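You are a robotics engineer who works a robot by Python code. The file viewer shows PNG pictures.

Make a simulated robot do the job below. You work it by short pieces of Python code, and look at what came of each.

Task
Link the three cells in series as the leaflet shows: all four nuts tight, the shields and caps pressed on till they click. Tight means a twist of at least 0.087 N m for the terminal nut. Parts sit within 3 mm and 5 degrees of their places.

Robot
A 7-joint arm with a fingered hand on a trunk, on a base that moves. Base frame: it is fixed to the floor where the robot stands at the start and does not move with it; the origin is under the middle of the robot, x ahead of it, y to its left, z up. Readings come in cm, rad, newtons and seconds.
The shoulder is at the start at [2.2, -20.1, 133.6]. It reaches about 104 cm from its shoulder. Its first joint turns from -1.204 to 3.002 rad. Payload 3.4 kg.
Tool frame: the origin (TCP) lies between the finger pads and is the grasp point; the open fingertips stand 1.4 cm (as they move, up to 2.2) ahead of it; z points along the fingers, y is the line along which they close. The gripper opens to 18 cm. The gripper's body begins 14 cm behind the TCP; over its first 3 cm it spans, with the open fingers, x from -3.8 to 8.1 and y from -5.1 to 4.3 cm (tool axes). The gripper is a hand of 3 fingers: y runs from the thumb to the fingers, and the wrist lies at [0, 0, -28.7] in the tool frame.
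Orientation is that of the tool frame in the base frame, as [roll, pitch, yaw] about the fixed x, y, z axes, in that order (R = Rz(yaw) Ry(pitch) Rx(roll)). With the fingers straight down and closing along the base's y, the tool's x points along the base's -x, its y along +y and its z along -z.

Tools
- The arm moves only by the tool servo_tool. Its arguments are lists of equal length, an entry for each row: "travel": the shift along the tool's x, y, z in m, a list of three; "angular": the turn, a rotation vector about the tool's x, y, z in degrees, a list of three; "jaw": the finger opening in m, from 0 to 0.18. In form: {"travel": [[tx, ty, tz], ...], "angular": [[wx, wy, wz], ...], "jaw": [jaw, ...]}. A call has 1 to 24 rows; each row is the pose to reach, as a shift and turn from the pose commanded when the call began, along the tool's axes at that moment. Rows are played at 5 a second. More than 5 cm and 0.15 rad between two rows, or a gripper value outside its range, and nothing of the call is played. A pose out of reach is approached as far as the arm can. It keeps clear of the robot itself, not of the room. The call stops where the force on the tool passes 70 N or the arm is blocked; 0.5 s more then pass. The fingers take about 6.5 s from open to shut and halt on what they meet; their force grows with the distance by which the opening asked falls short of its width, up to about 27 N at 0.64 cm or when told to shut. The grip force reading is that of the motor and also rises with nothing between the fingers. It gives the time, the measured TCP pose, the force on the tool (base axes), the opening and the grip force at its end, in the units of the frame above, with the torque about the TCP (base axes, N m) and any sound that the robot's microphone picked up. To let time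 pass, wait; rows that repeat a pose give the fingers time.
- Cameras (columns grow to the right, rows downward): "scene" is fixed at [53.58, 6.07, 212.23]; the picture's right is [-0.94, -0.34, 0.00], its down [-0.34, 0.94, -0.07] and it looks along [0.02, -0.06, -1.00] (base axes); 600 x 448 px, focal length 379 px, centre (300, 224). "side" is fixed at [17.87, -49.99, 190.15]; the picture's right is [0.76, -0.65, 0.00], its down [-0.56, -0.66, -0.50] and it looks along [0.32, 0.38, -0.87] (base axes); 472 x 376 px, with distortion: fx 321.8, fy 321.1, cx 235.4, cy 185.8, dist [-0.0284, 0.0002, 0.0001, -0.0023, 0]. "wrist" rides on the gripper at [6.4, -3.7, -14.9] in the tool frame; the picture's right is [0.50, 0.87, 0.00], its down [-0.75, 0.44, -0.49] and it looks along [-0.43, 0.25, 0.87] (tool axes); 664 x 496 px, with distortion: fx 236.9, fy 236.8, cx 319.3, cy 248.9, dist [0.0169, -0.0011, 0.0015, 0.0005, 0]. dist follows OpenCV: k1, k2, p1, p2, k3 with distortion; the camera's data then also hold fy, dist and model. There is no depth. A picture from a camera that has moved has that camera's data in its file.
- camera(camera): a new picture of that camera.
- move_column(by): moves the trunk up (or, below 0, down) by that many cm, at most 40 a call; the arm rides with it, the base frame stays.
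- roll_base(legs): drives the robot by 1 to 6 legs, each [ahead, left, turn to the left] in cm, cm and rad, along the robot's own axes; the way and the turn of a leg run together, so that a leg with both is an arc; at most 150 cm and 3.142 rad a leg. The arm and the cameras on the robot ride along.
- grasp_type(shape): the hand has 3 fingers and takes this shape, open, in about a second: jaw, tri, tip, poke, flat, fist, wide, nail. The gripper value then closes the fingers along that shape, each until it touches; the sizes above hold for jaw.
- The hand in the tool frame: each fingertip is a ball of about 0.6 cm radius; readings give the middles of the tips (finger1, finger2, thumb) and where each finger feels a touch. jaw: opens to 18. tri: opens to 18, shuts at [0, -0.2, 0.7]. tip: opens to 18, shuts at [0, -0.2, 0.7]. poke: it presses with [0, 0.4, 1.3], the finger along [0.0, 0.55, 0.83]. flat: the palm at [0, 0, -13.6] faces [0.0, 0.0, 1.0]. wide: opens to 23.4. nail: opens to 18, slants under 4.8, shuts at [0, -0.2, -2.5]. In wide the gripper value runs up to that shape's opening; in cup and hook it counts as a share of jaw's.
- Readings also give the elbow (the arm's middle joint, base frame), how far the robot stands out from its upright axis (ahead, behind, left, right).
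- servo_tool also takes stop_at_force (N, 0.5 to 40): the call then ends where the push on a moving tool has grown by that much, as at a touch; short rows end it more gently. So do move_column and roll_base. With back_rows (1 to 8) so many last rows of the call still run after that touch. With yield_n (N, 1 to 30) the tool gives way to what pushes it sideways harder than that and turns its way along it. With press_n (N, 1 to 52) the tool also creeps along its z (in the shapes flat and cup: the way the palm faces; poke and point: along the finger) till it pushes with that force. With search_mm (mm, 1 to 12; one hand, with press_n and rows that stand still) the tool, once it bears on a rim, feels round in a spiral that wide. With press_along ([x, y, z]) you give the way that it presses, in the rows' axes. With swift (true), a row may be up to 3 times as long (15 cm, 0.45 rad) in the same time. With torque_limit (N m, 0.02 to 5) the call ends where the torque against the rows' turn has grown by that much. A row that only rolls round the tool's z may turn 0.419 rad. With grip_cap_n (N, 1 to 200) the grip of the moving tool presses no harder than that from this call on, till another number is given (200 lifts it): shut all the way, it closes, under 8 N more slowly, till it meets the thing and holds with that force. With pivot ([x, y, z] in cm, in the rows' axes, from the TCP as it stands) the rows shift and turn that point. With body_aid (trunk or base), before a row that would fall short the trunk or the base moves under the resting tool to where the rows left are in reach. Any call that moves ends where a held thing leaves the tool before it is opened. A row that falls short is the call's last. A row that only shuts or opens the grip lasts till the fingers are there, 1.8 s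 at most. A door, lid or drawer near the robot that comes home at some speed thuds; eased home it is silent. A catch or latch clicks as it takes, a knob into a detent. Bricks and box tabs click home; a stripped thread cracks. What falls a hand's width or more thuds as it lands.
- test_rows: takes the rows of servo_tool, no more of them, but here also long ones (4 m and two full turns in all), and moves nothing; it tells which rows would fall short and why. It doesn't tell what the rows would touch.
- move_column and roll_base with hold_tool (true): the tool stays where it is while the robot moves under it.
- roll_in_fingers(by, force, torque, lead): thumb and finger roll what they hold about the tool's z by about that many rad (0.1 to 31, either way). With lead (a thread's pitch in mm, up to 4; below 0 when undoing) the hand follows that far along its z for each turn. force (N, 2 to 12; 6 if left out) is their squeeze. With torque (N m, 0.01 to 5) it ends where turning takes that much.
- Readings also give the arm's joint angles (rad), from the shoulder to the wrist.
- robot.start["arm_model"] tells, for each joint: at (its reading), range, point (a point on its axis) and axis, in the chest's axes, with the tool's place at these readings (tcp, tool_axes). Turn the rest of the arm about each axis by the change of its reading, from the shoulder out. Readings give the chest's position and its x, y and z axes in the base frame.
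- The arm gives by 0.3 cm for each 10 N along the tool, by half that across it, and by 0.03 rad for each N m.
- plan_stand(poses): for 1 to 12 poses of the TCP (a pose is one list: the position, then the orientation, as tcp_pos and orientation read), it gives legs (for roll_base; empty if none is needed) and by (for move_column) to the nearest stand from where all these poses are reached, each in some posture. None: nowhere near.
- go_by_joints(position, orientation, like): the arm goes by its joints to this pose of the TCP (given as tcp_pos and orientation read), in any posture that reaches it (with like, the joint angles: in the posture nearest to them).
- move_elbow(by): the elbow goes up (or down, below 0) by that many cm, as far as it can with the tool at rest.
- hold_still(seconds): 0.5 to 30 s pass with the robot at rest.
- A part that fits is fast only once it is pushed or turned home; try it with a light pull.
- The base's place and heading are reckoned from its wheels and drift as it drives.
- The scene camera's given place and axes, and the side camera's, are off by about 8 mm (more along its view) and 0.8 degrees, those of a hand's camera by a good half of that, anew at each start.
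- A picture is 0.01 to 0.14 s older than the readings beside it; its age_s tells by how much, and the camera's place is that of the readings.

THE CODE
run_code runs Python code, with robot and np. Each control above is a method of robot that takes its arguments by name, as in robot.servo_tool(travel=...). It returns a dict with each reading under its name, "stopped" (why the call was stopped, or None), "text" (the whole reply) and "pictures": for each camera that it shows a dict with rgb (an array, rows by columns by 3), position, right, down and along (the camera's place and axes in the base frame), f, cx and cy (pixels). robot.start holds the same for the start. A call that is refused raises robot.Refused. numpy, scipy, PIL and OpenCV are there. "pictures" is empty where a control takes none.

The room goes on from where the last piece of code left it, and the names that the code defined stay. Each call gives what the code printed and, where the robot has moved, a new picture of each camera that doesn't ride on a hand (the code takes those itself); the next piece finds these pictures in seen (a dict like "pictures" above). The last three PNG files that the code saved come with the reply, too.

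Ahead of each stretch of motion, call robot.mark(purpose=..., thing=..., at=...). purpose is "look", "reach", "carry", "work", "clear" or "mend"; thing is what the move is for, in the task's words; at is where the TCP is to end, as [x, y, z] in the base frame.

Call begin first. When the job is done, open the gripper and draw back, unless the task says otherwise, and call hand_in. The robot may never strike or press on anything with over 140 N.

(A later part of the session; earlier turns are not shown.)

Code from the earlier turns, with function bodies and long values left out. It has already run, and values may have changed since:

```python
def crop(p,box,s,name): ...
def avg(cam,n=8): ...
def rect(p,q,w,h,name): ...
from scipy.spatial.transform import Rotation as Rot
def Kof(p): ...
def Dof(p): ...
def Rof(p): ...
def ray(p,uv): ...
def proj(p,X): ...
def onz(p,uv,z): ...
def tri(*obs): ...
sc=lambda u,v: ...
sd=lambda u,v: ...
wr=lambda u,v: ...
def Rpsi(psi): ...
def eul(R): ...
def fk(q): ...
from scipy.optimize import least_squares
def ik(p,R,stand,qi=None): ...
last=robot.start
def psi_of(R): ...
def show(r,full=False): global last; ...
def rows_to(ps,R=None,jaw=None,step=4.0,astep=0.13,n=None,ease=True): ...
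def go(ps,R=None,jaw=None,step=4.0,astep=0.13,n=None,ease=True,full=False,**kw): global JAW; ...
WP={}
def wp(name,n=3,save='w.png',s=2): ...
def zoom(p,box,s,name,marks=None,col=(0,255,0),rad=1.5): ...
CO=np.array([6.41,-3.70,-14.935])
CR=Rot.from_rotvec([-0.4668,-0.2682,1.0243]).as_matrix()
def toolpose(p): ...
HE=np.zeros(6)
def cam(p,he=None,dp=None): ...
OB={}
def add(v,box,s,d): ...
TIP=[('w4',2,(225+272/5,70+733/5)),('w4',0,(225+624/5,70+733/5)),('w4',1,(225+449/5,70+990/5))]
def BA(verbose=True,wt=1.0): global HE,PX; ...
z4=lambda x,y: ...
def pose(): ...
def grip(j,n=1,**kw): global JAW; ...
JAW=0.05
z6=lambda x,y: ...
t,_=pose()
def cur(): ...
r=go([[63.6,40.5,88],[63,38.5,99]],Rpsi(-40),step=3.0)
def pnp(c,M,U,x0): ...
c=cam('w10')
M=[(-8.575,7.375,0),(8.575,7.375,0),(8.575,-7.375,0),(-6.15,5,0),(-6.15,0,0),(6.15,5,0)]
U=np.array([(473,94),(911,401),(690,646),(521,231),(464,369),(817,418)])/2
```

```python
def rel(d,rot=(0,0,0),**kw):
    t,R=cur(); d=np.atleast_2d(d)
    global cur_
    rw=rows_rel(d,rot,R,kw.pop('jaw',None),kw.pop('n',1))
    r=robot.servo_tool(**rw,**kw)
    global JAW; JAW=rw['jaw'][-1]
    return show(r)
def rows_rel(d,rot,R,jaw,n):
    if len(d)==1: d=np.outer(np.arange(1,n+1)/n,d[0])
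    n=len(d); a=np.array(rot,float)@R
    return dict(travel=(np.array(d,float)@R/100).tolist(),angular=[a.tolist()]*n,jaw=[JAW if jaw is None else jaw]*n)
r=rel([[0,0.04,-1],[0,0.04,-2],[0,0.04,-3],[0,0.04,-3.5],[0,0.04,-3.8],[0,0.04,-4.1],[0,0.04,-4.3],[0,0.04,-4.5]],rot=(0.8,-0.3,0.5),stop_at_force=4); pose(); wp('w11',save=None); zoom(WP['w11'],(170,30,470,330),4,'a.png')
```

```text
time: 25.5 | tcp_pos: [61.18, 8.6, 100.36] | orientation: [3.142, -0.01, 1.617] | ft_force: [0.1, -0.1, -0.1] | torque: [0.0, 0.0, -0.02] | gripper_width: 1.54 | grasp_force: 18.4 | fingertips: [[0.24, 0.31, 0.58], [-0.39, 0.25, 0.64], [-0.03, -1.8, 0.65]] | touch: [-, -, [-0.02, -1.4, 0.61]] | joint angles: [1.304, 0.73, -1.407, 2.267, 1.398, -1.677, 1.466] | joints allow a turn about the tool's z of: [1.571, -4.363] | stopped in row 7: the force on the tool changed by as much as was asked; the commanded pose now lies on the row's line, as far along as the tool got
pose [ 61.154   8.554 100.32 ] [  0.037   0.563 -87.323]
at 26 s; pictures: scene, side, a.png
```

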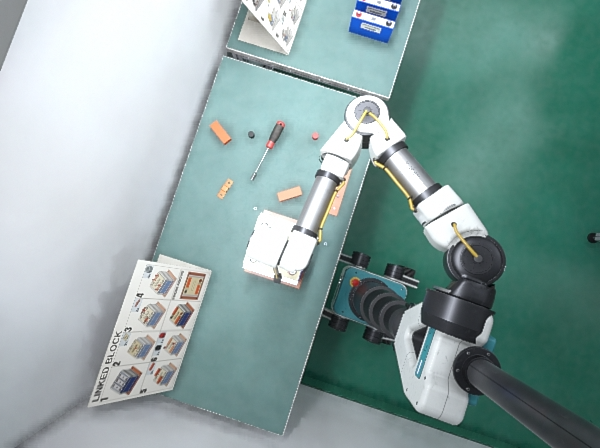

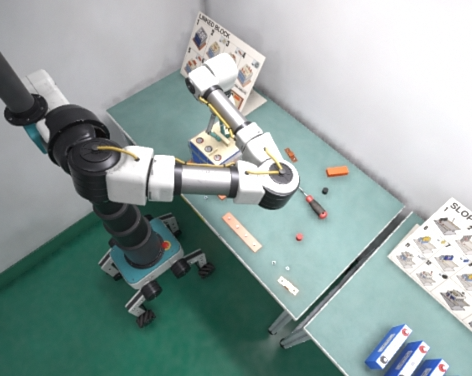

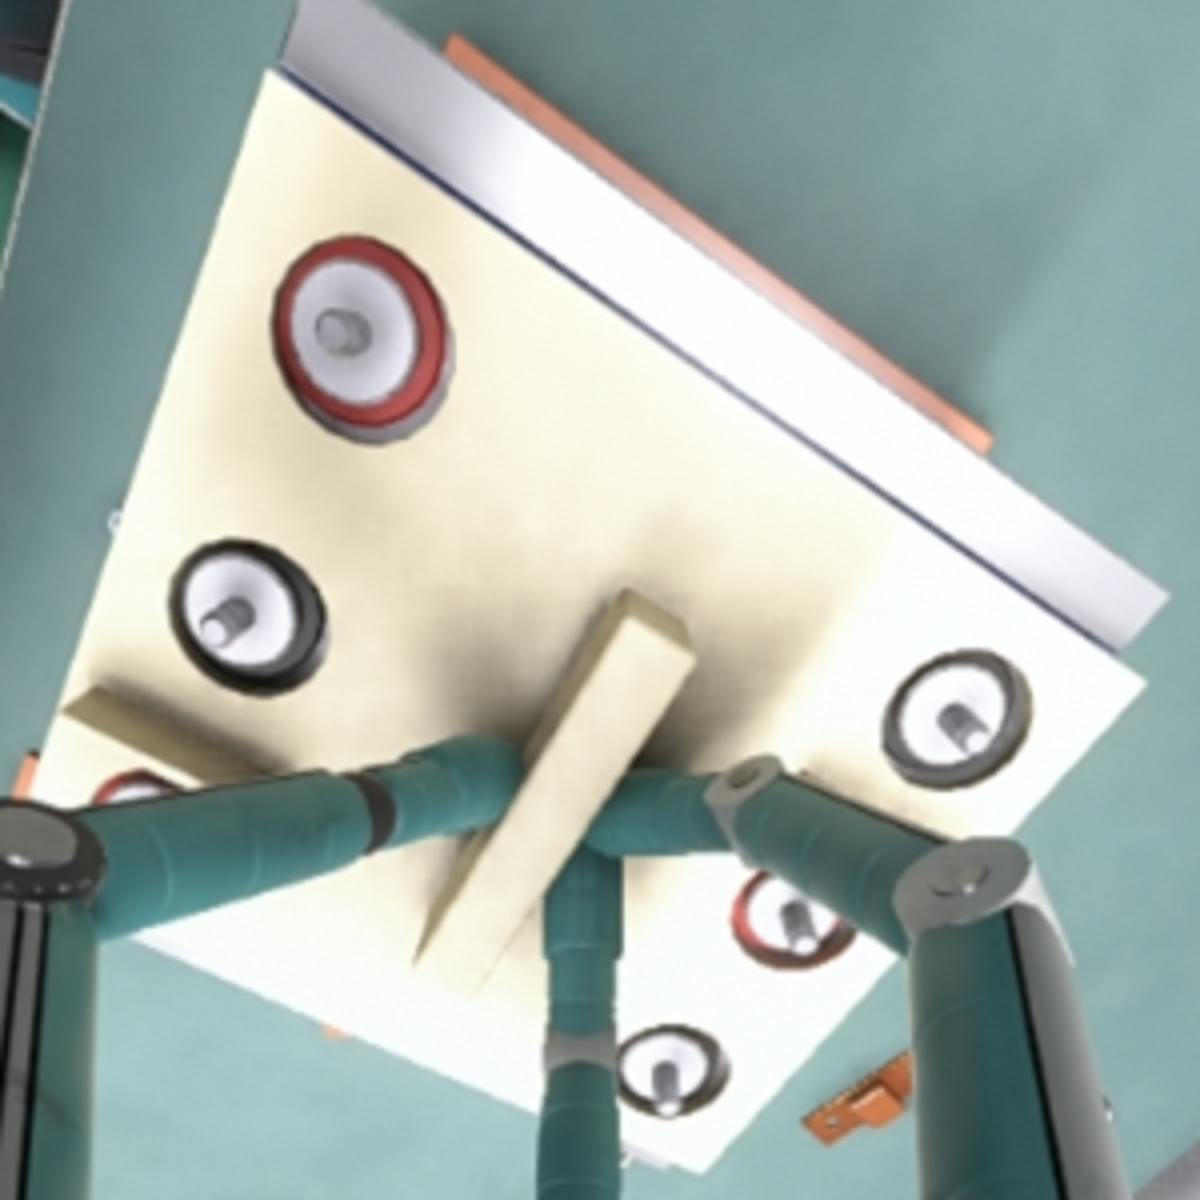

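```python
c=cam('w11'); zz=lambda x,y:(170+x/4,30+y/4)
U=[zz(268,66),zz(1147,682),zz(702,1173),zz(363,341),zz(249,617),zz(957,719)]
print(pnp(c,M,U,[60.5,8.6,98,0,0,2]))
SM={'NL':(-6.15,5,0),'NM':(-6.15,0,0),'NR':(-6.15,-5,0),'FL':(6.15,5,0),'FM':(6.15,0,0),'FR':(6.15,-5,0)}
su=dict(NL=(333,337),NM=(214,633),FL=(973,739),FM=(806,942),FR=(668,1104))
print(pnp(c,[SM[k] for k in su],[zz(*u) for u in su.values()],[60.5,8.6,99,0,0,2]))
for k,u in su.items(): print(k,onz(c,zz(*u),99.2))
```

```text
(array([60.515,  8.302, 97.928, -0.233, -0.159,  1.848]), np.float64(0.3437497097378895))
(array([60.366,  8.274, 99.14 , -0.596,  0.603,  1.872]), np.float64(0.21289367832416004))
NL [54.071 13.069 99.2  ]
NM [54.214  8.071 99.2  ]
FL [66.24  13.506 99.2  ]
FM [66.468  8.534 99.2  ]
FR [66.593  3.513 99.2  ]
at 26 s; pictures: none, as the robot has not moved
```

```python
r=rel([[-0.15,-0.02,0.0],[-0.15,-0.02,-0.2],[-0.15,-0.02,-0.4],[-0.15,-0.02,-0.6],[-0.15,-0.02,-0.8],[-0.15,-0.02,-1.0]],stop_at_force=4); pose(); wp('w12',save=None); zoom(WP['w12'],(170,30,470,330),4,'a.png')
```

```text
time: 27.1 | tcp_pos: [61.04, 8.63, 99.99] | orientation: [3.142, -0.01, 1.617] | ft_force: [0.6, -0.3, -0.5] | torque: [0.03, 0.0, -0.01] | gripper_width: 1.54 | grasp_force: 18.5 | fingertips: [[0.24, 0.31, 0.58], [-0.39, 0.25, 0.64], [-0.03, -1.8, 0.65]] | touch: [-, -, [0.01, -1.35, 0.56]] | joint angles: [1.297, 0.731, -1.408, 2.272, 1.389, -1.676, 1.468] | joints allow a turn about the tool's z of: [1.571, -4.363] | stopped in row 5: the force on the tool changed by as much as was asked; the commanded pose now lies on the row's line, as far along as the tool got
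pose [60.991  8.601 99.965] [ -0.019   0.579 -87.345]
at 27 s; pictures: scene, side, a.png
```

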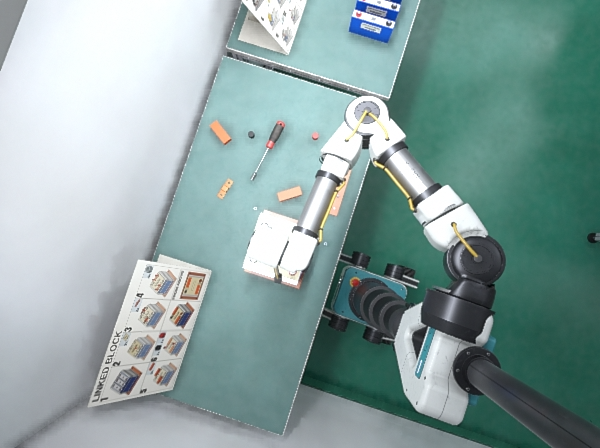

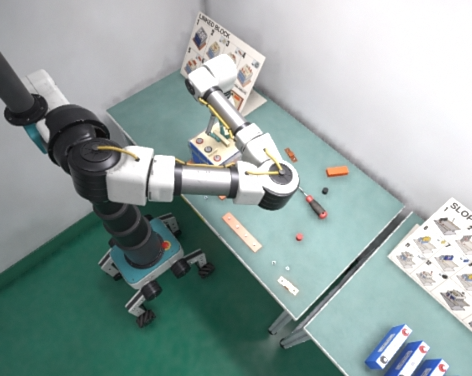

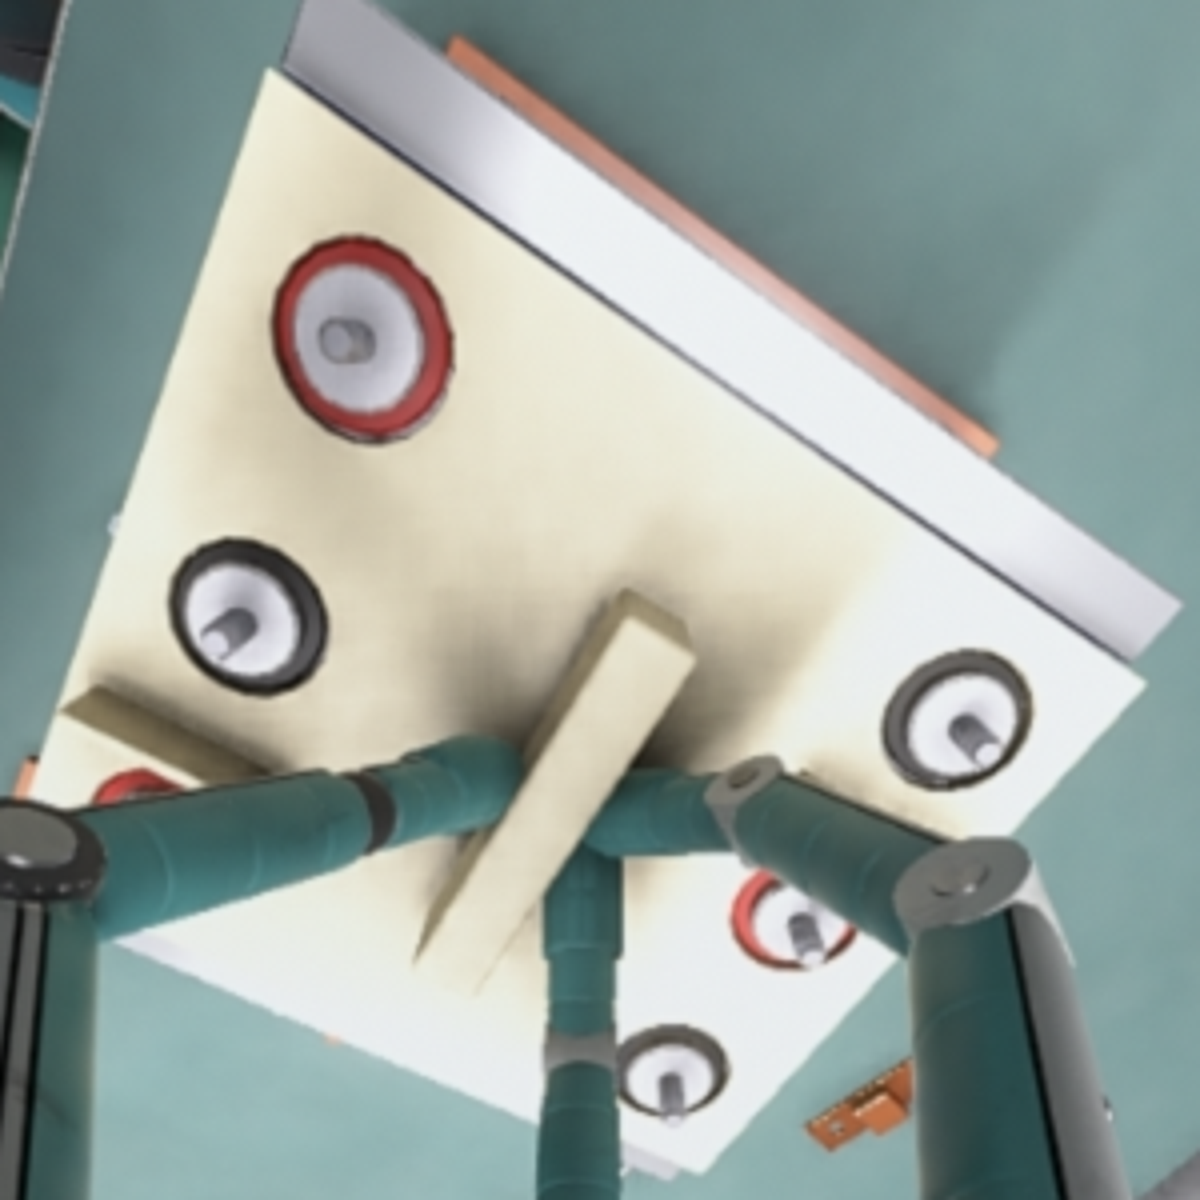

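```python
robot.mark(purpose='clear',thing='cover plate',at=[62,8,105])
grip(0.036,1); wp('w13',save=None); zoom(WP['w13'],(170,30,470,330),4,'a.png')
robot.mark(purpose='reach',thing='link',at=[86.4,-3.9,81.8])
go([[61.3,8.4,104],[68,5,105.5],[80,-1,102],[85.5,-3.7,93],[86.4,-3.9,88]],Rpsi(-16.3),0.036,step=3.5); pose(); wp('w14',save='b.png')
zoom(WP['w14'],(260,160,380,260),9,'c.png')
```

```text
time: 28.7 | tcp_pos: [61.07, 8.64, 99.96] | orientation: [3.142, -0.01, 1.617] | ft_force: [0.7, -0.6, 0.1] | mean force: [-0.23, 0.1, 0.01] | torque: [0.01, -0.01, 0.02] | gripper_width: 3.64 | grasp_force: 0.2 | fingertips: [[2.14, 1.21, 0.71], [-2.05, 1.25, 0.76], [0.02, -2.51, 0.7]] | joint angles: [1.297, 0.73, -1.408, 2.271, 1.389, -1.676, 1.468] | joints allow a turn about the tool's z of: [1.571, -4.363]
time: 32.3 | tcp_pos: [86.58, -3.75, 88.1] | orientation: [3.136, 0.005, 2.855] | ft_force: [0.4, 0.0, -0.5] | torque: [0.01, 0.0, -0.03] | gripper_width: 3.6 | grasp_force: 0.0 | fingertips: [[2.14, 1.21, 0.71], [-2.05, 1.25, 0.76], [0.06, -2.41, 0.74]] | joint angles: [1.271, 0.506, -1.48, 1.199, 1.335, -1.414, -0.585] | joints allow a turn about the tool's z of: [3.665, -2.269]
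pose [86.536 -3.726 88.128] [  0.233  -0.324 -16.379]
at 32 s; pictures: scene, side, a.png, b.png, c.png
```

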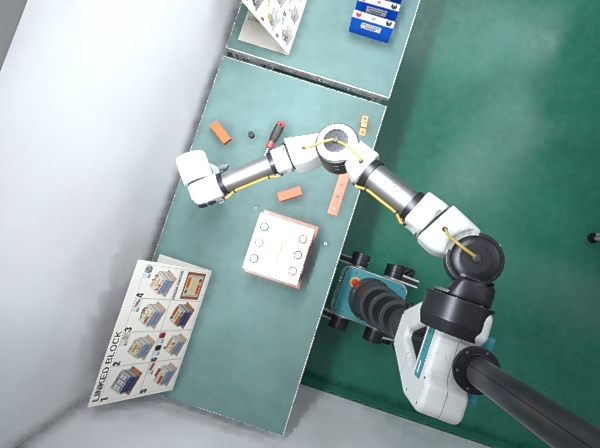

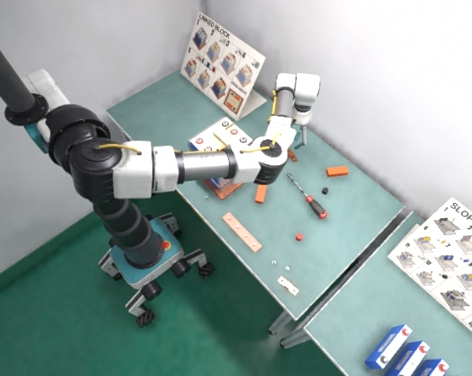

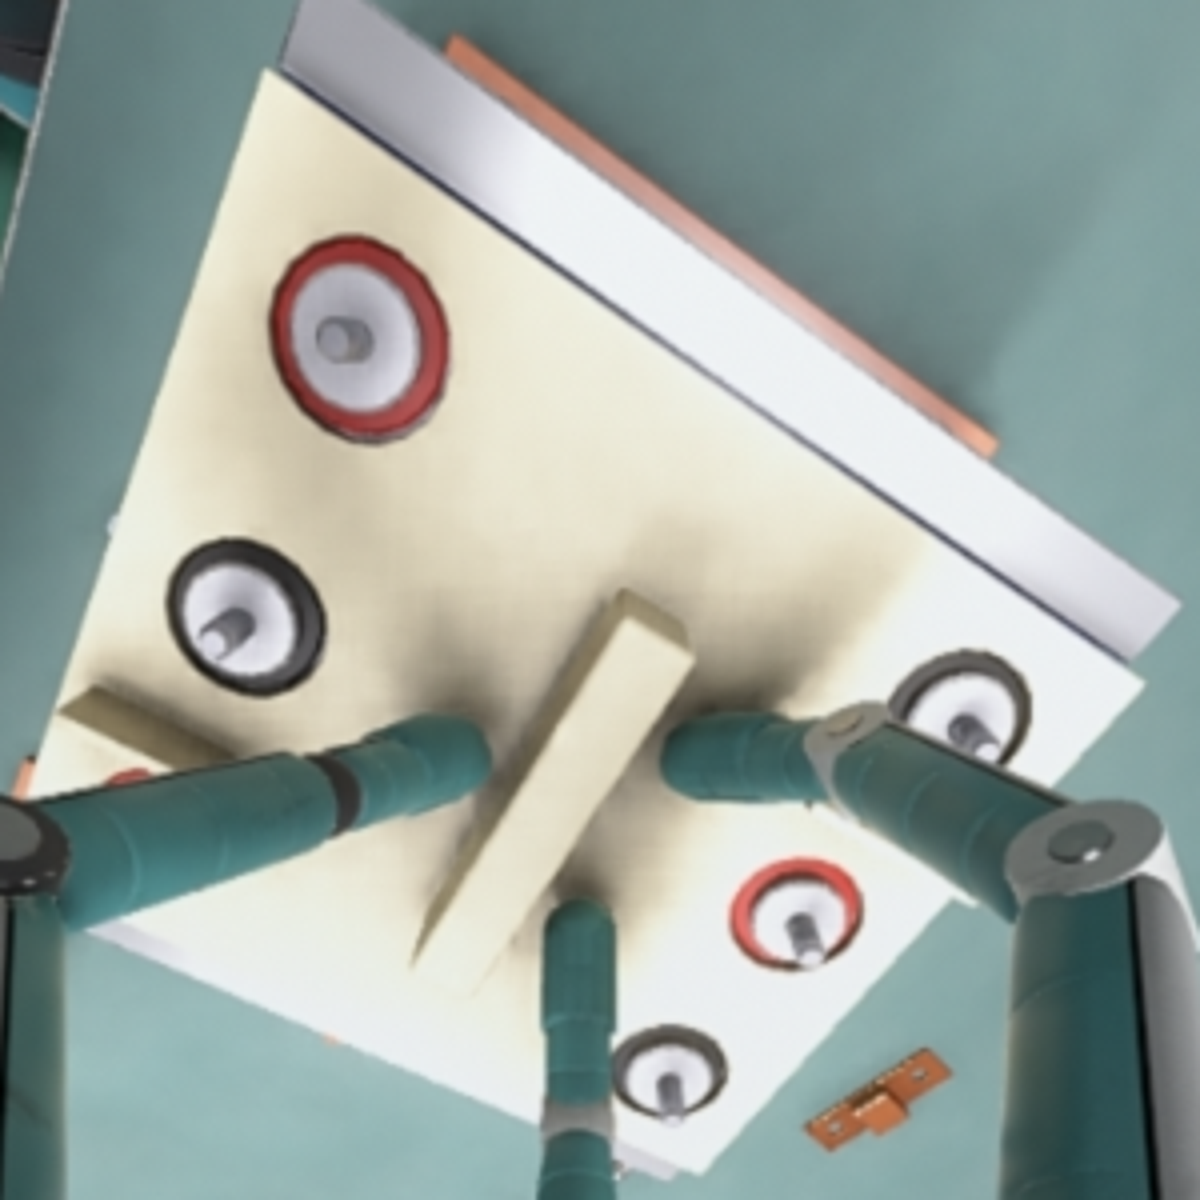

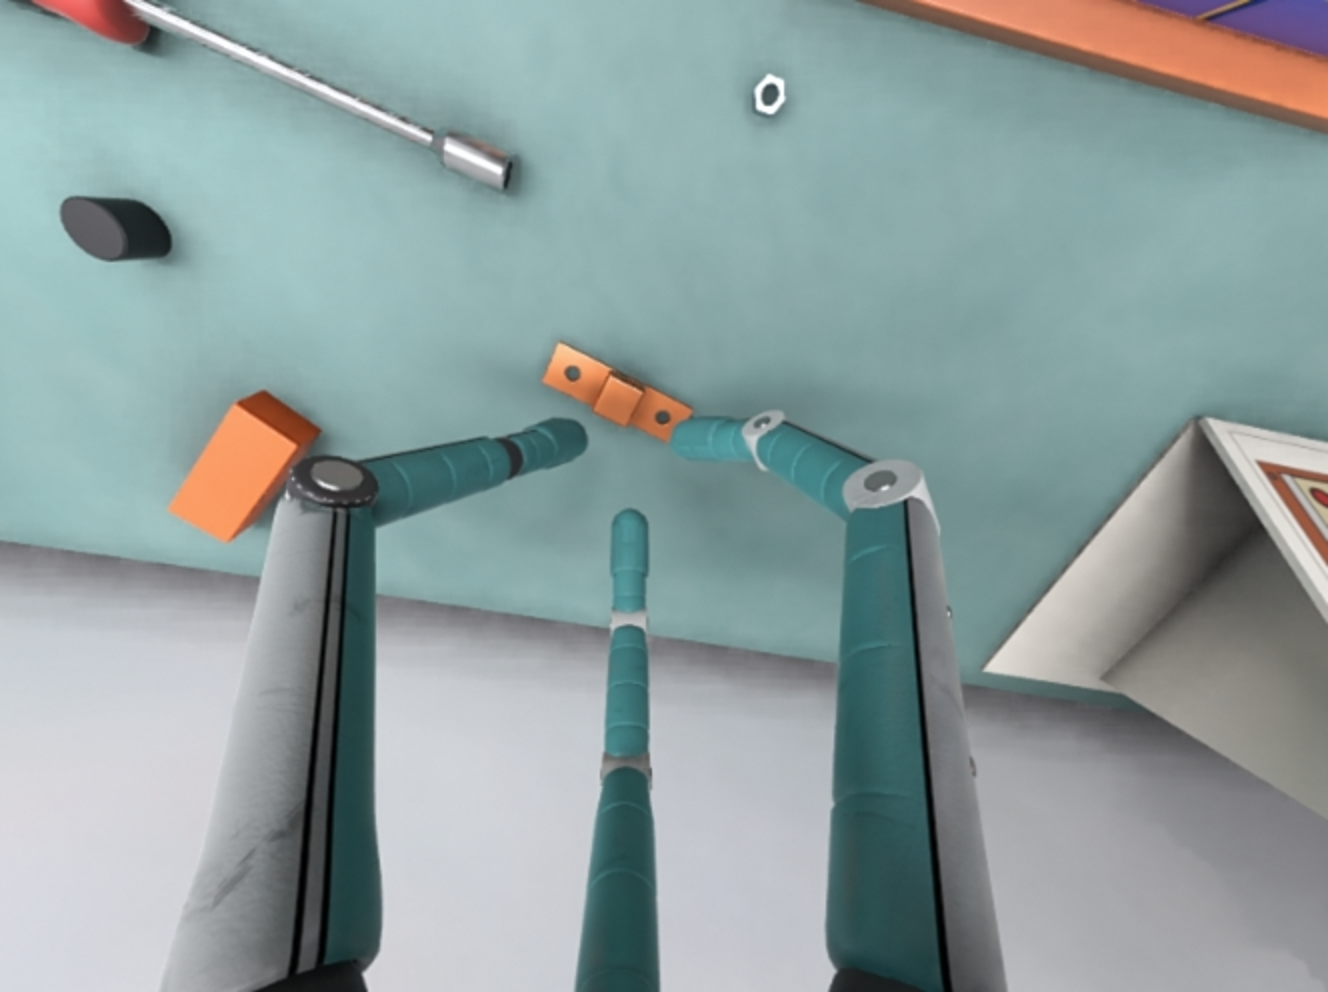

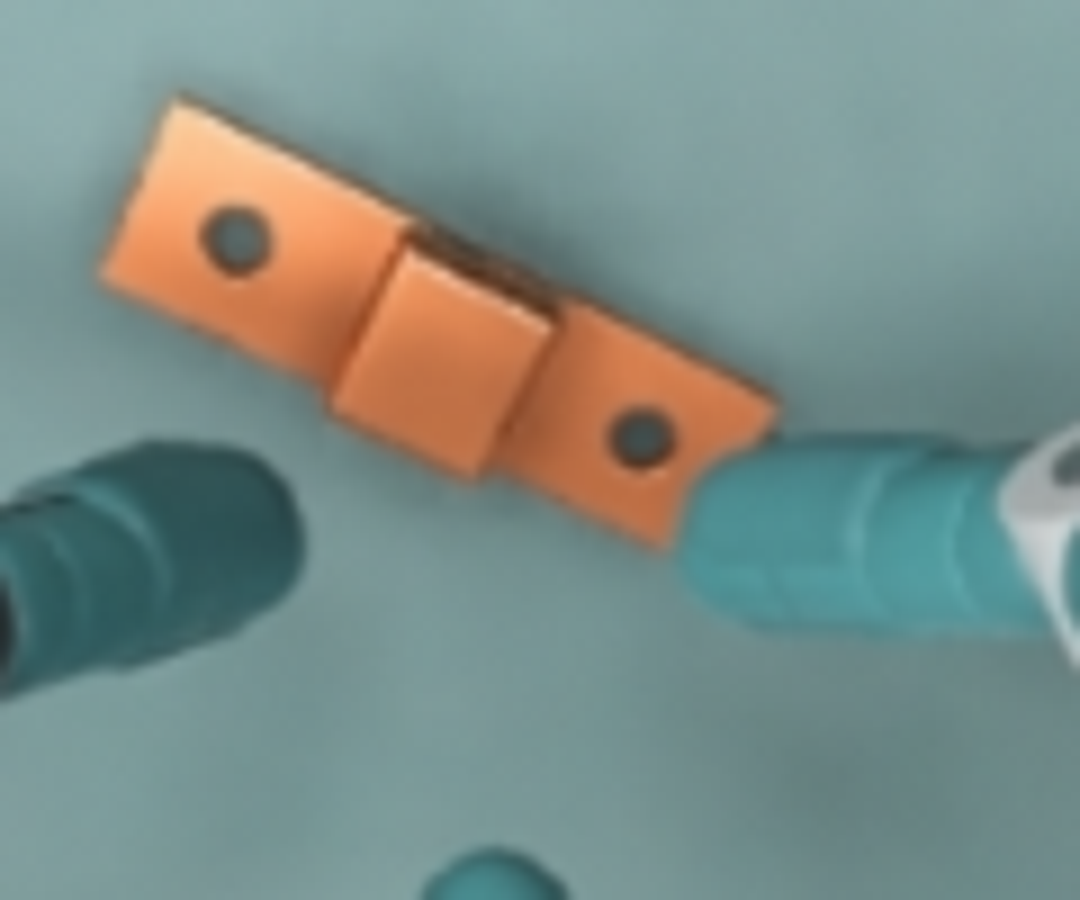

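```python
for k in ('w0','w1','w2','w3','w4'):
    p=WP[k]; t,R=toolpose(p); p['tcp']=(p['tcp']+t)/2; p['Rt']=Rot.from_matrix([R,p['Rt']]).mean().as_matrix()
DP={}
def cam(p,he=None,dp=None):
    if isinstance(p,str):
        if dp is None: dp=DP.get(p)
        p=WP[p]
    he=HE if he is None else he
    t,Rt=p['tcp'],p['Rt']
    if dp is not None: t=t+dp[:3]; Rt=Rot.from_rotvec(dp[3:]).as_matrix()@Rt
    Rc=Rt@CR@Rot.from_rotvec(he[3:]).as_matrix(); q=dict(p)
    q.update(position=t+Rt@(CO+he[:3]),right=Rc[:,0],down=Rc[:,1],along=Rc[:,2],T=t,RT=Rt); return q
def proj(p,X):
    X=np.atleast_2d(np.array(X,float)); c=(X-p['position'])@np.array([p['right'],p['down'],p['along']]).T
    x,y=c[:,0]/c[:,2],c[:,1]/c[:,2];k1,k2,p1,p2,k3=Dof(p);r2=x*x+y*y;g=1+k1*r2+k2*r2*r2
    return np.c_[p['f']*(x*g+2*p1*x*y+p2*(r2+2*x*x))+p['cx'],p.get('fy',p['f'])*(y*g+p1*(r2+2*y*y)+2*p2*x*y)+p['cy']]
DIST=[('sFM','sFL',5.0),('sNL','sNM',5.0),('sNL','sFL',12.3),('l2a','l2b',5.0),('vR','vL',10.0)]
ZK={}
def BA(verbose=True):
    global HE,PX
    ks=[k for k in OB if len(OB[k])>1]; vs=sorted({v for k in ks for v in OB[k]}|{t[0] for t in TIP}); nv=len(vs)
    X0=np.array([tri(*[(cam(v),uv) for v,uv in OB[k].items()])[0] for k in ks])
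    idx={v:[i for i,k in enumerate(ks) if v in OB[k]] for v in vs}; U={v:np.array([OB[ks[i]][v] for i in idx[v]]) for v in vs}
    def f(x):
        he=x[:6];dp=x[6:6+6*nv].reshape(-1,6);X=x[6+6*nv:].reshape(-1,3);res=[he[:3]/0.4,he[3:]/0.008,(dp/np.array([.06]*3+[.002]*3)).ravel()];cs={v:cam(v,he,dp[i]) for i,v in enumerate(vs)}
        for v in vs:
            if idx[v]: res.append(((proj(cs[v],X[idx[v]])-U[v])/0.35).ravel())
        res.append([(np.linalg.norm(X[ks.index(a)]-X[ks.index(b)])-d)/0.05 for a,b,d in DIST if a in ks and b in ks])
        res.append([(X[ks.index(a)][2]-z)/0.08 for a,z in ZK.items() if a in ks])
        for v,i,uv in TIP:
            c=cs[v]; res.append((proj(c,c['T']+c['RT']@c['tips'][i])[0]-uv)/0.8)
        return np.concatenate(res)
    s=least_squares(f,np.r_[HE,np.zeros(6*nv),X0.ravel()],loss='soft_l1',x_scale='jac',max_nfev=25); HE=s.x[:6];PX=dict(zip(ks,s.x[6+6*nv:].reshape(-1,3)))
    DP.update(dict(zip(vs,s.x[6:6+6*nv].reshape(-1,6))))
    sd_=np.sqrt(np.diag(np.linalg.inv(s.jac.T@s.jac)))[:6]
    print('HE',HE.round(4).tolist(),'sd',sd_.round(4).tolist(),'rms',np.sqrt(np.mean(s.fun**2)),'tips',s.fun[-2*len(TIP):])
    if verbose:
        for v in vs: print(v,DP[v])
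        for k in ks: print(k,PX[k],[round(float(np.linalg.norm(proj(cam(v),PX[k])[0]-uv)),1) for v,uv in OB[k].items()])
add('w14',(260,160),9,dict(l2a=(237,241),l2b=(642,438),hp1=(412,251),hp2=(553,324),hp3=(474,482),hp4=(328,410)))
add('w14',(0,0),2,dict(nD=(770,94),blk=(93,229),s2a=(234,404),s2b=(168,511),s2c=(227,542),lf1=(1200,417),lf2=(982,671)))
add('w13',(170,30),4,dict(l2a=(835,1128),l2b=(920,1073),sNL=(333,344),sNM=(211,643),sFL=(987,749),sFM=(812,956),sFR=(674,1118),bNL=(456,36),bFL=(999,444),hp3=(908,1118),hp4=(879,1136)))
add('w11',(170,30),4,dict(sNL=(333,337),sNM=(214,633),sFL=(973,739),sFM=(806,942),sFR=(668,1104),bNL=(455,33),bFL=(993,440)))
add('w3',(130,70),5,dict(sNL=(832,329),sNM=(504,279),bFL=(1009,792),hp3=(368,1072),hp4=(323,1061)))
add('w3',(0,0),2,dict(blk=(166,514),lf1=(679,551),lf2=(652,672)))
add('w2',(280,110),5,dict(sFR=(196,829)))
add('w2',(0,0),2,dict(blk=(308,518),s2a=(354,575),s2b=(310,613),s2c=(332,628),lf2=(721,695)))
add('w10',(0,0),2,dict(red=(456,667),lf1=(963,304),lf2=(1124,424),bNL=(578,91),bFL=(824,272),sNL=(534,229),sNM=(483,353)))
add('w7',(0,0),2,dict(bFL=(157,583)))
add('w9',(0,0),2,dict(bNL=(272,193),sFL=(65,648)))
TIP+=[('w14',2,(260+228/9,160+535/9)),('w14',0,(260+758/9,160+537/9)),('w6',2,(240+250/7,150+457/7)),('w6',0,(240+817/7,150+447/7)),('w6',1,(240+538/7,150+866/7))]
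BA()
```

```text
HE [0.5901, 0.036, -0.0458, -0.0079, -0.0012, -0.0006] sd [0.0515, 0.0422, 0.1127, 0.0018, 0.0015, 0.0014] rms 0.6701418895825387 tips [-0.133  0.773  0.317  1.167  0.252 -1.968  0.897  0.307  0.334  0.305  1.176  0.545 -0.302  0.461 -0.925 -2.148]
w1 [ 0.032 -0.001  0.034  0.002 -0.003 -0.003]
w10 [-0.007  0.015  0.041  0.001  0.001  0.001]
w11 [-0.023  0.09   0.014 -0.     0.     0.001]
w13 [ 0.004  0.049  0.029  0.001 -0.001  0.001]
w14 [-0.018 -0.021 -0.059  0.001 -0.    -0.001]
w2 [-0.024 -0.048 -0.013 -0.001  0.     0.   ]
w3 [ 0.014 -0.025 -0.006 -0.001 -0.    -0.001]
w4 [ 0.019 -0.019 -0.034  0.    -0.    -0.001]
w6 [-0.  0. -0. -0. -0. -0.]
w7 [ 0.014  0.002  0.009 -0.    -0.     0.   ]
w9 [-0.009 -0.003 -0.024  0.     0.001  0.   ]
bNR [50.782 -2.795 81.002] [0.0, 0.0]
wNR [52.073  1.062 97.444] [0.3, 0.5]
y1n [51.795  5.797 97.377] [0.0, 0.1]
y2n [51.637 10.792 97.42 ] [0.2, 0.2]
y1f [68.98   6.389 97.517] [0.0, 0.0]
y2f [68.75  11.384 97.616] [0.4, 0.5]
wNL [51.565 15.546 97.427] [0.1, 0.1]
wFL [68.532 16.104 97.613] [0.1, 0.1]
vR [60.487  3.591 97.584] [0.1, 0.1]
vL [60.17  13.581 97.604] [0.1, 0.2]
sNR [54.417  3.343 99.649] [0.1, 0.1]
sFM [66.407  8.75  99.465] [0.2, 0.1, 0.2, 0.2]
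sFL [66.238 13.76  99.424] [0.3, 0.1, 0.5, 0.3, 0.1]
l2a [85.646 -6.909 80.055] [0.2, 0.5, 0.1, 0.3]
l2b [86.858 -2.067 79.929] [0.4, 0.7, 0.2, 0.1, 0.1]
bNL [49.99  19.445 80.672] [0.7, 0.5, 0.2, 0.4, 0.1, 0.1, 0.1]
bFR [70.529 -2.265 80.986] [0.4, 0.9]
nD [73.741 -1.567 80.47 ] [0.2, 0.2, 0.1]
nA [ 51.522 -37.824  80.637] [0.1, 0.0]
nB [ 49.217 -33.457  80.585] [0.1, 0.1]
g1 [ 48.391 -24.128  81.269] [0.1, 0.0]
g2 [ 48.225 -19.645  81.087] [0.2, 0.4, 0.2]
g3 [ 48.112 -15.129  81.197] [0.1, 0.0, 0.0]
g4 [ 48.003 -10.642  81.201] [0.1, 0.2, 0.2]
red [ 62.482 -32.551  81.756] [0.1, 0.2, 0.3]
nC [46.562  1.806 80.431] [0.2, 0.2]
p3 [52.918 34.619 80.318] [0.3, 0.4, 0.1]
p2 [61.278 49.623 80.241] [0.4, 0.2, 0.0]
h6 [56.163 35.622 80.166] [0.3, 0.0, 0.1]
p1 [74.039 42.388 80.462] [0.1, 0.0]
h3 [62.158 46.356 80.075] [0.0, 0.0]
hp3 [87.389 -3.876 80.985] [0.1, 0.4, 0.2]
hp4 [86.937 -5.583 81.051] [0.1, 0.2, 0.4]
blk [ 84.022 -25.708  81.541] [0.1, 0.4, 0.2]
s2a [ 89.981 -21.377  82.127] [0.2, 1.6]
s2b [ 97.278 -26.094  81.635] [0.0, 0.1]
s2c [ 99.233 -23.989  81.129] [0.2, 1.2]
lf1 [80.557 23.901 80.178] [0.1, 0.6, 0.1]
lf2 [99.79  24.627 80.062] [0.0, 0.6, 0.1, 0.2]
sNL [54.054 13.37  99.932] [0.4, 0.1, 0.4, 0.1]
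sNM [54.188  8.446 99.872] [0.4, 0.2, 0.8, 0.0]
sFR [66.534  3.746 99.48 ] [0.2, 0.2, 0.4]
bFL [69.956 20.03  80.775] [0.1, 0.1, 0.9, 0.4, 0.0]
at 32 s; pictures: none, as the robot has not moved
```

```python
import inspect
LEV=[['sNR','sFM','sFL','sNL','sNM','sFR'],['wNR','wNL','wFL','vR','vL'],['y1n','y2n','y1f','y2f'],['bNR','bNL','bFR','bFL'],['l2a','l2b'],['p1','p2','p3','h6','h3'],['nA','nB','nC','nD'],['g1','g2','g3','g4'],['hp3','hp4'],['s2a','s2b','s2c'],['lf1','lf2'],['red','blk']]
def BA(verbose=True):
    global HE,PX
    ks=[k for k in OB if len(OB[k])>1]; vs=sorted({v for k in ks for v in OB[k]}|{t[0] for t in TIP}); nv=len(vs)
    X0=np.array([tri(*[(cam(v),uv) for v,uv in OB[k].items()])[0] for k in ks])
    idx={v:[i for i,k in enumerate(ks) if v in OB[k]] for v in vs}; U={v:np.array([OB[ks[i]][v] for i in idx[v]]) for v in vs}
    LI=[[ks.index(k) for k in g if k in ks] for g in LEV]
    def f(x):
        he=x[:6];dp=x[6:6+6*nv].reshape(-1,6);X=x[6+6*nv:].reshape(-1,3);res=[he[:3]/0.4,he[3:]/0.008,(dp/np.array([.06]*3+[.002]*3)).ravel()];cs={v:cam(v,he,dp[i]) for i,v in enumerate(vs)}
        for v in vs:
            if idx[v]: res.append(((proj(cs[v],X[idx[v]])-U[v])/0.35).ravel())
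        res.append([(np.linalg.norm(X[ks.index(a)]-X[ks.index(b)])-d)/0.05 for a,b,d in DIST if a in ks and b in ks])
        res.append([(X[ks.index(a)][2]-z)/0.08 for a,z in ZK.items() if a in ks])
        for g in LI: res.append((X[g,2]-X[g,2].mean())/0.03)
        for v,i,uv in TIP:
            c=cs[v]; res.append((proj(c,c['T']+c['RT']@c['tips'][i])[0]-uv)/0.8)
        return np.concatenate(res)
    s=least_squares(f,np.r_[HE,np.zeros(6*nv),X0.ravel()],x_scale='jac',max_nfev=6)
    s=least_squares(f,s.x,loss='soft_l1',x_scale='jac',max_nfev=12); HE=s.x[:6];PX=dict(zip(ks,s.x[6+6*nv:].reshape(-1,3)))
    DP.update(dict(zip(vs,s.x[6:6+6*nv].reshape(-1,6))))
    sd_=np.sqrt(np.diag(np.linalg.inv(s.jac.T@s.jac)))[:6]
    print('HE',HE.round(4).tolist(),'sd',sd_.round(4).tolist(),'rms',np.sqrt(np.mean(s.fun**2)),'tips',s.fun[-2*len(TIP):])
    if verbose: print('; '.join(f'{k} {PX[k].round(2).tolist()}' for k in ks))
BA()
c=cam('w14'); zz=lambda x,y:(260+x/9,160+y/9)
def ang(d): return round(float(np.degrees(np.arctan2(d[1],d[0]))),1)
for z in (80.0,80.2):
    H=np.array([onz(c,zz(*u),z) for u in [(237,241),(642,438)]]); print(H.mean(0),np.linalg.norm(H[1]-H[0]),ang(H[1]-H[0]),'hole',np.linalg.norm(onz(c,zz(200,241),z)-onz(c,zz(274,241),z)))
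    C=np.array([onz(c,zz(*u),z) for u in [(174,96),(780,408),(664,552),(97,275)]]);print(C.mean(0),np.linalg.norm(np.roll(C,-1,0)-C,axis=1),[ang(d) for d in np.roll(C,-1,0)-C])
for z in (80.8,81,81.2):
    C=np.array([onz(c,zz(*u),z) for u in [(412,251),(553,324),(474,482),(328,410)]]);print(C.mean(0),np.linalg.norm(np.roll(C,-1,0)-C,axis=1))
```

```text
HE [0.6144, 0.0313, -0.0782, -0.0083, -0.0014, -0.0007] sd [0.0483, 0.0398, 0.1134, 0.0016, 0.0014, 0.0014] rms 0.7686178961729524 tips [-0.099  0.815  0.145  1.216  0.189 -2.068  0.911  0.342  0.179  0.346  1.217  0.592 -0.491  0.519 -0.989 -2.263]
bNR [50.76, -2.82, 80.84]; wNR [52.06, 1.12, 97.54]; y1n [51.77, 5.84, 97.47]; y2n [51.61, 10.82, 97.48]; y1f [69.0, 6.41, 97.49]; y2f [68.83, 11.42, 97.49]; wNL [51.54, 15.55, 97.55]; wFL [68.57, 16.16, 97.57]; vR [60.47, 3.61, 97.57]; vL [60.16, 13.62, 97.57]; sNR [54.4, 3.34, 99.58]; sFM [66.37, 8.79, 99.54]; sFL [66.19, 13.79, 99.53]; l2a [85.67, -6.9, 80.03]; l2b [86.83, -2.05, 80.02]; bNL [50.01, 19.46, 80.82]; bFR [70.58, -2.22, 80.83]; nD [73.73, -1.55, 80.52]; nA [51.51, -37.87, 80.53]; nB [49.2, -33.47, 80.53]; g1 [48.37, -24.15, 81.16]; g2 [48.22, -19.61, 81.14]; g3 [48.09, -15.13, 81.16]; g4 [47.98, -10.64, 81.16]; red [62.5, -32.59, 81.67]; nC [46.56, 1.85, 80.53]; p3 [52.9, 34.6, 80.41]; p2 [61.22, 49.53, 80.4]; h6 [56.14, 35.57, 80.39]; p1 [74.08, 42.42, 80.41]; h3 [62.06, 46.21, 80.4]; hp3 [87.38, -3.86, 81.04]; hp4 [86.95, -5.57, 81.04]; blk [83.98, -25.61, 81.67]; s2a [90.13, -21.58, 81.9]; s2b [97.09, -25.89, 81.89]; s2c [98.56, -23.38, 81.9]; lf1 [80.55, 23.95, 80.19]; lf2 [99.74, 24.63, 80.17]; sNL [53.99, 13.35, 99.56]; sNM [54.13, 8.34, 99.57]; sFR [66.51, 3.79, 99.54]; bFL [69.95, 20.05, 80.83]
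[86.254 -4.471 80.   ] 4.992465391072252 76.6 hole 0.8023678584785441
[86.246 -4.54  80.   ] [7.397 2.168 7.113 2.15 ] [75.9, -21.9, -104.1, 165.6]
[86.188 -4.478 80.2  ] 4.949114257594849 76.6 hole 0.7954006482114322
[86.18  -4.547 80.2  ] [7.332 2.149 7.051 2.131] [75.9, -21.9, -104.1, 165.6]
[86.286 -4.467 80.8  ] [1.68  2.    1.791 1.998]
[86.218 -4.475 81.   ] [1.665 1.982 1.775 1.98 ]
[86.149 -4.482 81.2  ] [1.65  1.964 1.759 1.962]
at 32 s; pictures: none, as the robot has not moved
```

```python
def ydir(psi): return np.array([-np.sin(np.radians(psi)),np.cos(np.radians(psi)),0])
tg=np.array([86.22,-4.47,0])+0.4*ydir(-13.5)
robot.mark(purpose='reach',thing='link',at=(tg+[0,0,81.55]).tolist())
go(tg+[0,0,83.2],Rpsi(-13.5),0.032,n=4); pose()
r=go(tg+[0,0,81.2],Rpsi(-13.5),n=8,ease=False,stop_at_force=2); pose(); wp('w15',save=None); zoom(WP['w15'],(250,180,380,280),8,'a.png')
```

```text
time: 34.0 | tcp_pos: [86.32, -4.16, 83.3] | orientation: [3.135, -0.001, 2.905] | ft_force: [-0.1, -0.2, -0.8] | torque: [0.02, -0.02, -0.02] | gripper_width: 3.21 | grasp_force: 0.1 | fingertips: [[1.9, 1.19, 0.7], [-1.85, 1.08, 0.63], [-0.02, -2.16, 0.73]] | joint angles: [1.21, 0.469, -1.489, 1.108, 1.311, -1.344, -0.677] | joints allow a turn about the tool's z of: [3.84, -2.269]
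pose [86.32  -4.138 83.278] [  0.347  -0.017 -13.537]
time: 36.2 | tcp_pos: [86.38, -4.16, 81.83] | orientation: [-3.136, -0.004, 2.905] | ft_force: [-0.2, 0.8, 0.1] | torque: [-0.04, 0.02, -0.01] | gripper_width: 3.05 | grasp_force: 0.0 | fingertips: [[1.9, 1.19, 0.7], [-1.85, 1.08, 0.63], [-0.04, -2.2, 0.79]] | touch: [-, -, [-0.02, -2.41, 1.49]] | joint angles: [1.192, 0.443, -1.494, 1.063, 1.3, -1.332, -0.693] | joints allow a turn about the tool's z of: [3.84, -2.269] | stopped in row 8: the force on the tool changed by as much as was asked; the commanded pose now lies on the row's line, as far along as the tool got
pose [86.291 -4.163 81.723] [ -0.354   0.181 -13.553]
at 36 s; pictures: scene, side, a.png
```

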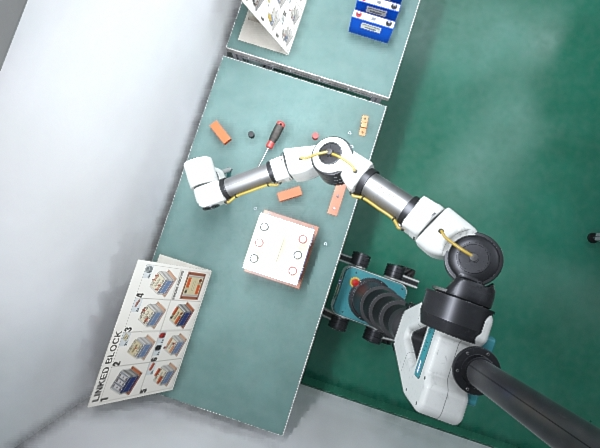

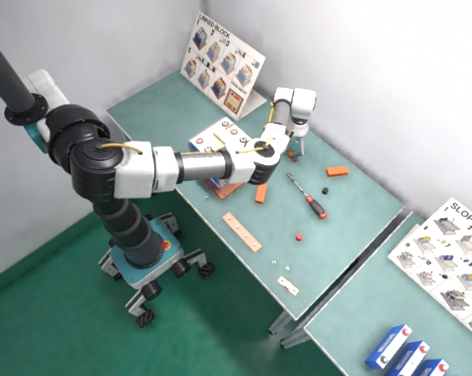

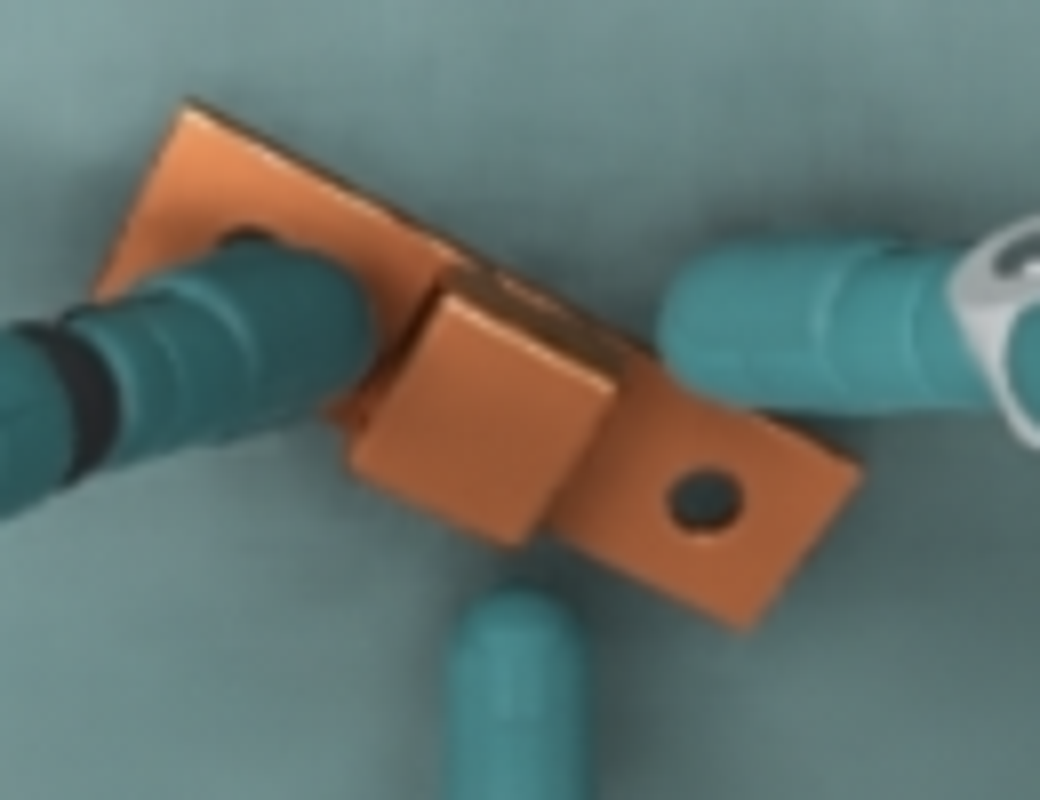

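```python
def tl(c,X): return (np.array(X)-c['T'])@c['RT']
c=cam('w15'); zz=lambda x,y:(250+x/8,180+y/8)
print(tl(c,[onz(c,zz(*u),81.05) for u in [(447,295),(618,388),(520,552),(344,462)]]),tl(c,onz(c,zz(706,502),80.2)))
grip(0.0,1,grip_cap_n=10); pose(); wp('w16',save=None); zoom(WP['w16'],(250,180,380,280),8,'a.png')
```

```text
[[ 0.983 -1.292  0.684]
 [ 0.965  0.485  0.673]
 [-0.978  0.558  0.666]
 [-0.959 -1.333  0.678]] [0.01  2.102 1.51 ]
time: 37.6 | tcp_pos: [86.35, -4.16, 81.78] | orientation: [-3.135, -0.002, 2.905] | ft_force: [0.2, 0.3, 0.4] | mean force: [0.06, -0.29, 0.88] | torque: [0.0, 0.02, 0.02] | gripper_width: 2.03 | grasp_force: 8.0 | fingertips: [[1.53, 0.94, 0.68], [-1.57, 0.78, 0.73], [0.02, -1.66, 0.66]] | touch: [[1.03, 0.84, 0.71], [-1.22, 0.84, 0.74], [0.07, -1.14, 0.66]] | joint angles: [1.192, 0.443, -1.494, 1.065, 1.3, -1.332, -0.691] | joints allow a turn about the tool's z of: [3.84, -2.269]
pose [86.262 -4.159 81.672] [ -0.371   0.139 -13.557]
at 38 s; pictures: scene, side, a.png
```

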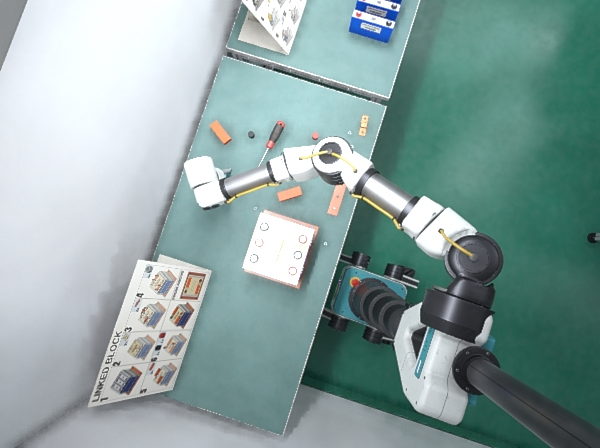

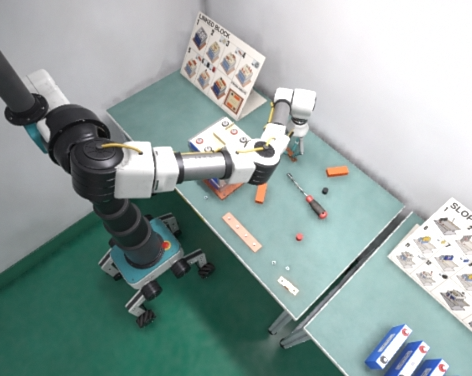

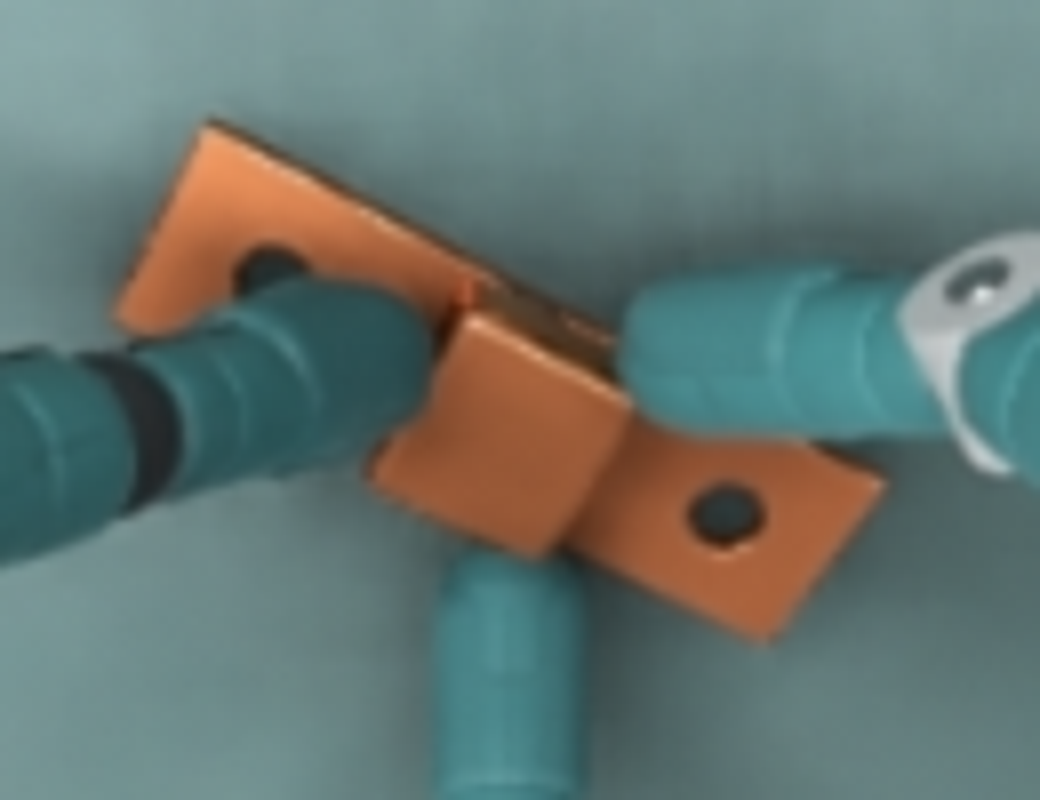

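```python
BC=np.array([60.27,8.57,0]);BY=2.0
def stud(k,z=99.55): return BC+Rot.from_euler('z',BY,degrees=True).apply(SM[k])+[0,0,z]
tg=(stud('FM',0)+stud('FR',0))/2+0.17*ydir(2)
robot.mark(purpose='carry',thing='link',at=(tg+[0,0,99.9]).tolist())
r=rel([[0,0,0.4],[0,0,1.2],[0,0,2.4],[0,0,4]]); wp('w17',save=None); zoom(WP['w17'],(250,180,380,280),8,'a.png')
if not r['stopped'] and r['gripper_width']>1.6:
    go([[85,-3.5,95],[80,-1,103],[72,3.3,105],tg+[0,0,102.5]],Rpsi(2.0),step=3.0); pose(); wp('w18',save='b.png'); zoom(WP['w18'],(250,180,380,280),8,'c.png')
```

```text
time: 39.0 | tcp_pos: [86.22, -4.02, 85.57] | orientation: [-3.135, -0.002, 2.905] | ft_force: [-0.2, -1.2, -1.0] | torque: [0.01, 0.05, 0.0] | gripper_width: 2.04 | grasp_force: 10.1 | fingertips: [[1.38, 0.78, 0.66], [-1.57, 0.78, 0.73], [0.02, -1.14, 0.47]] | touch: [[1.12, 0.87, 0.65], [-1.11, 0.79, 0.62], [-0.01, -0.8, 0.59]] | joint angles: [1.23, 0.485, -1.47, 1.157, 1.307, -1.398, -0.653] | joints allow a turn about the tool's z of: [4.363, -2.269]
time: 42.5 | tcp_pos: [66.46, 6.31, 102.7] | orientation: [3.139, 0.004, -3.106] | ft_force: [-0.3, -0.2, 0.0] | torque: [-0.03, -0.01, -0.01] | gripper_width: 1.94 | grasp_force: 9.7 | fingertips: [[1.44, 0.92, 0.68], [-1.53, 0.91, 0.66], [-0.01, -1.13, 0.62]] | touch: [[1.1, 0.9, 0.72], [-1.14, 0.88, 0.62], [-0.15, -0.68, 0.72]] | joint angles: [1.381, 0.731, -1.4, 2.122, 1.463, -1.681, -0.234] | joints allow a turn about the tool's z of: [3.316, -2.618]
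pose [ 66.44    6.311 102.674] [ 0.076 -0.176  2.011]
at 43 s; pictures: scene, side, a.png, b.png, c.png
```

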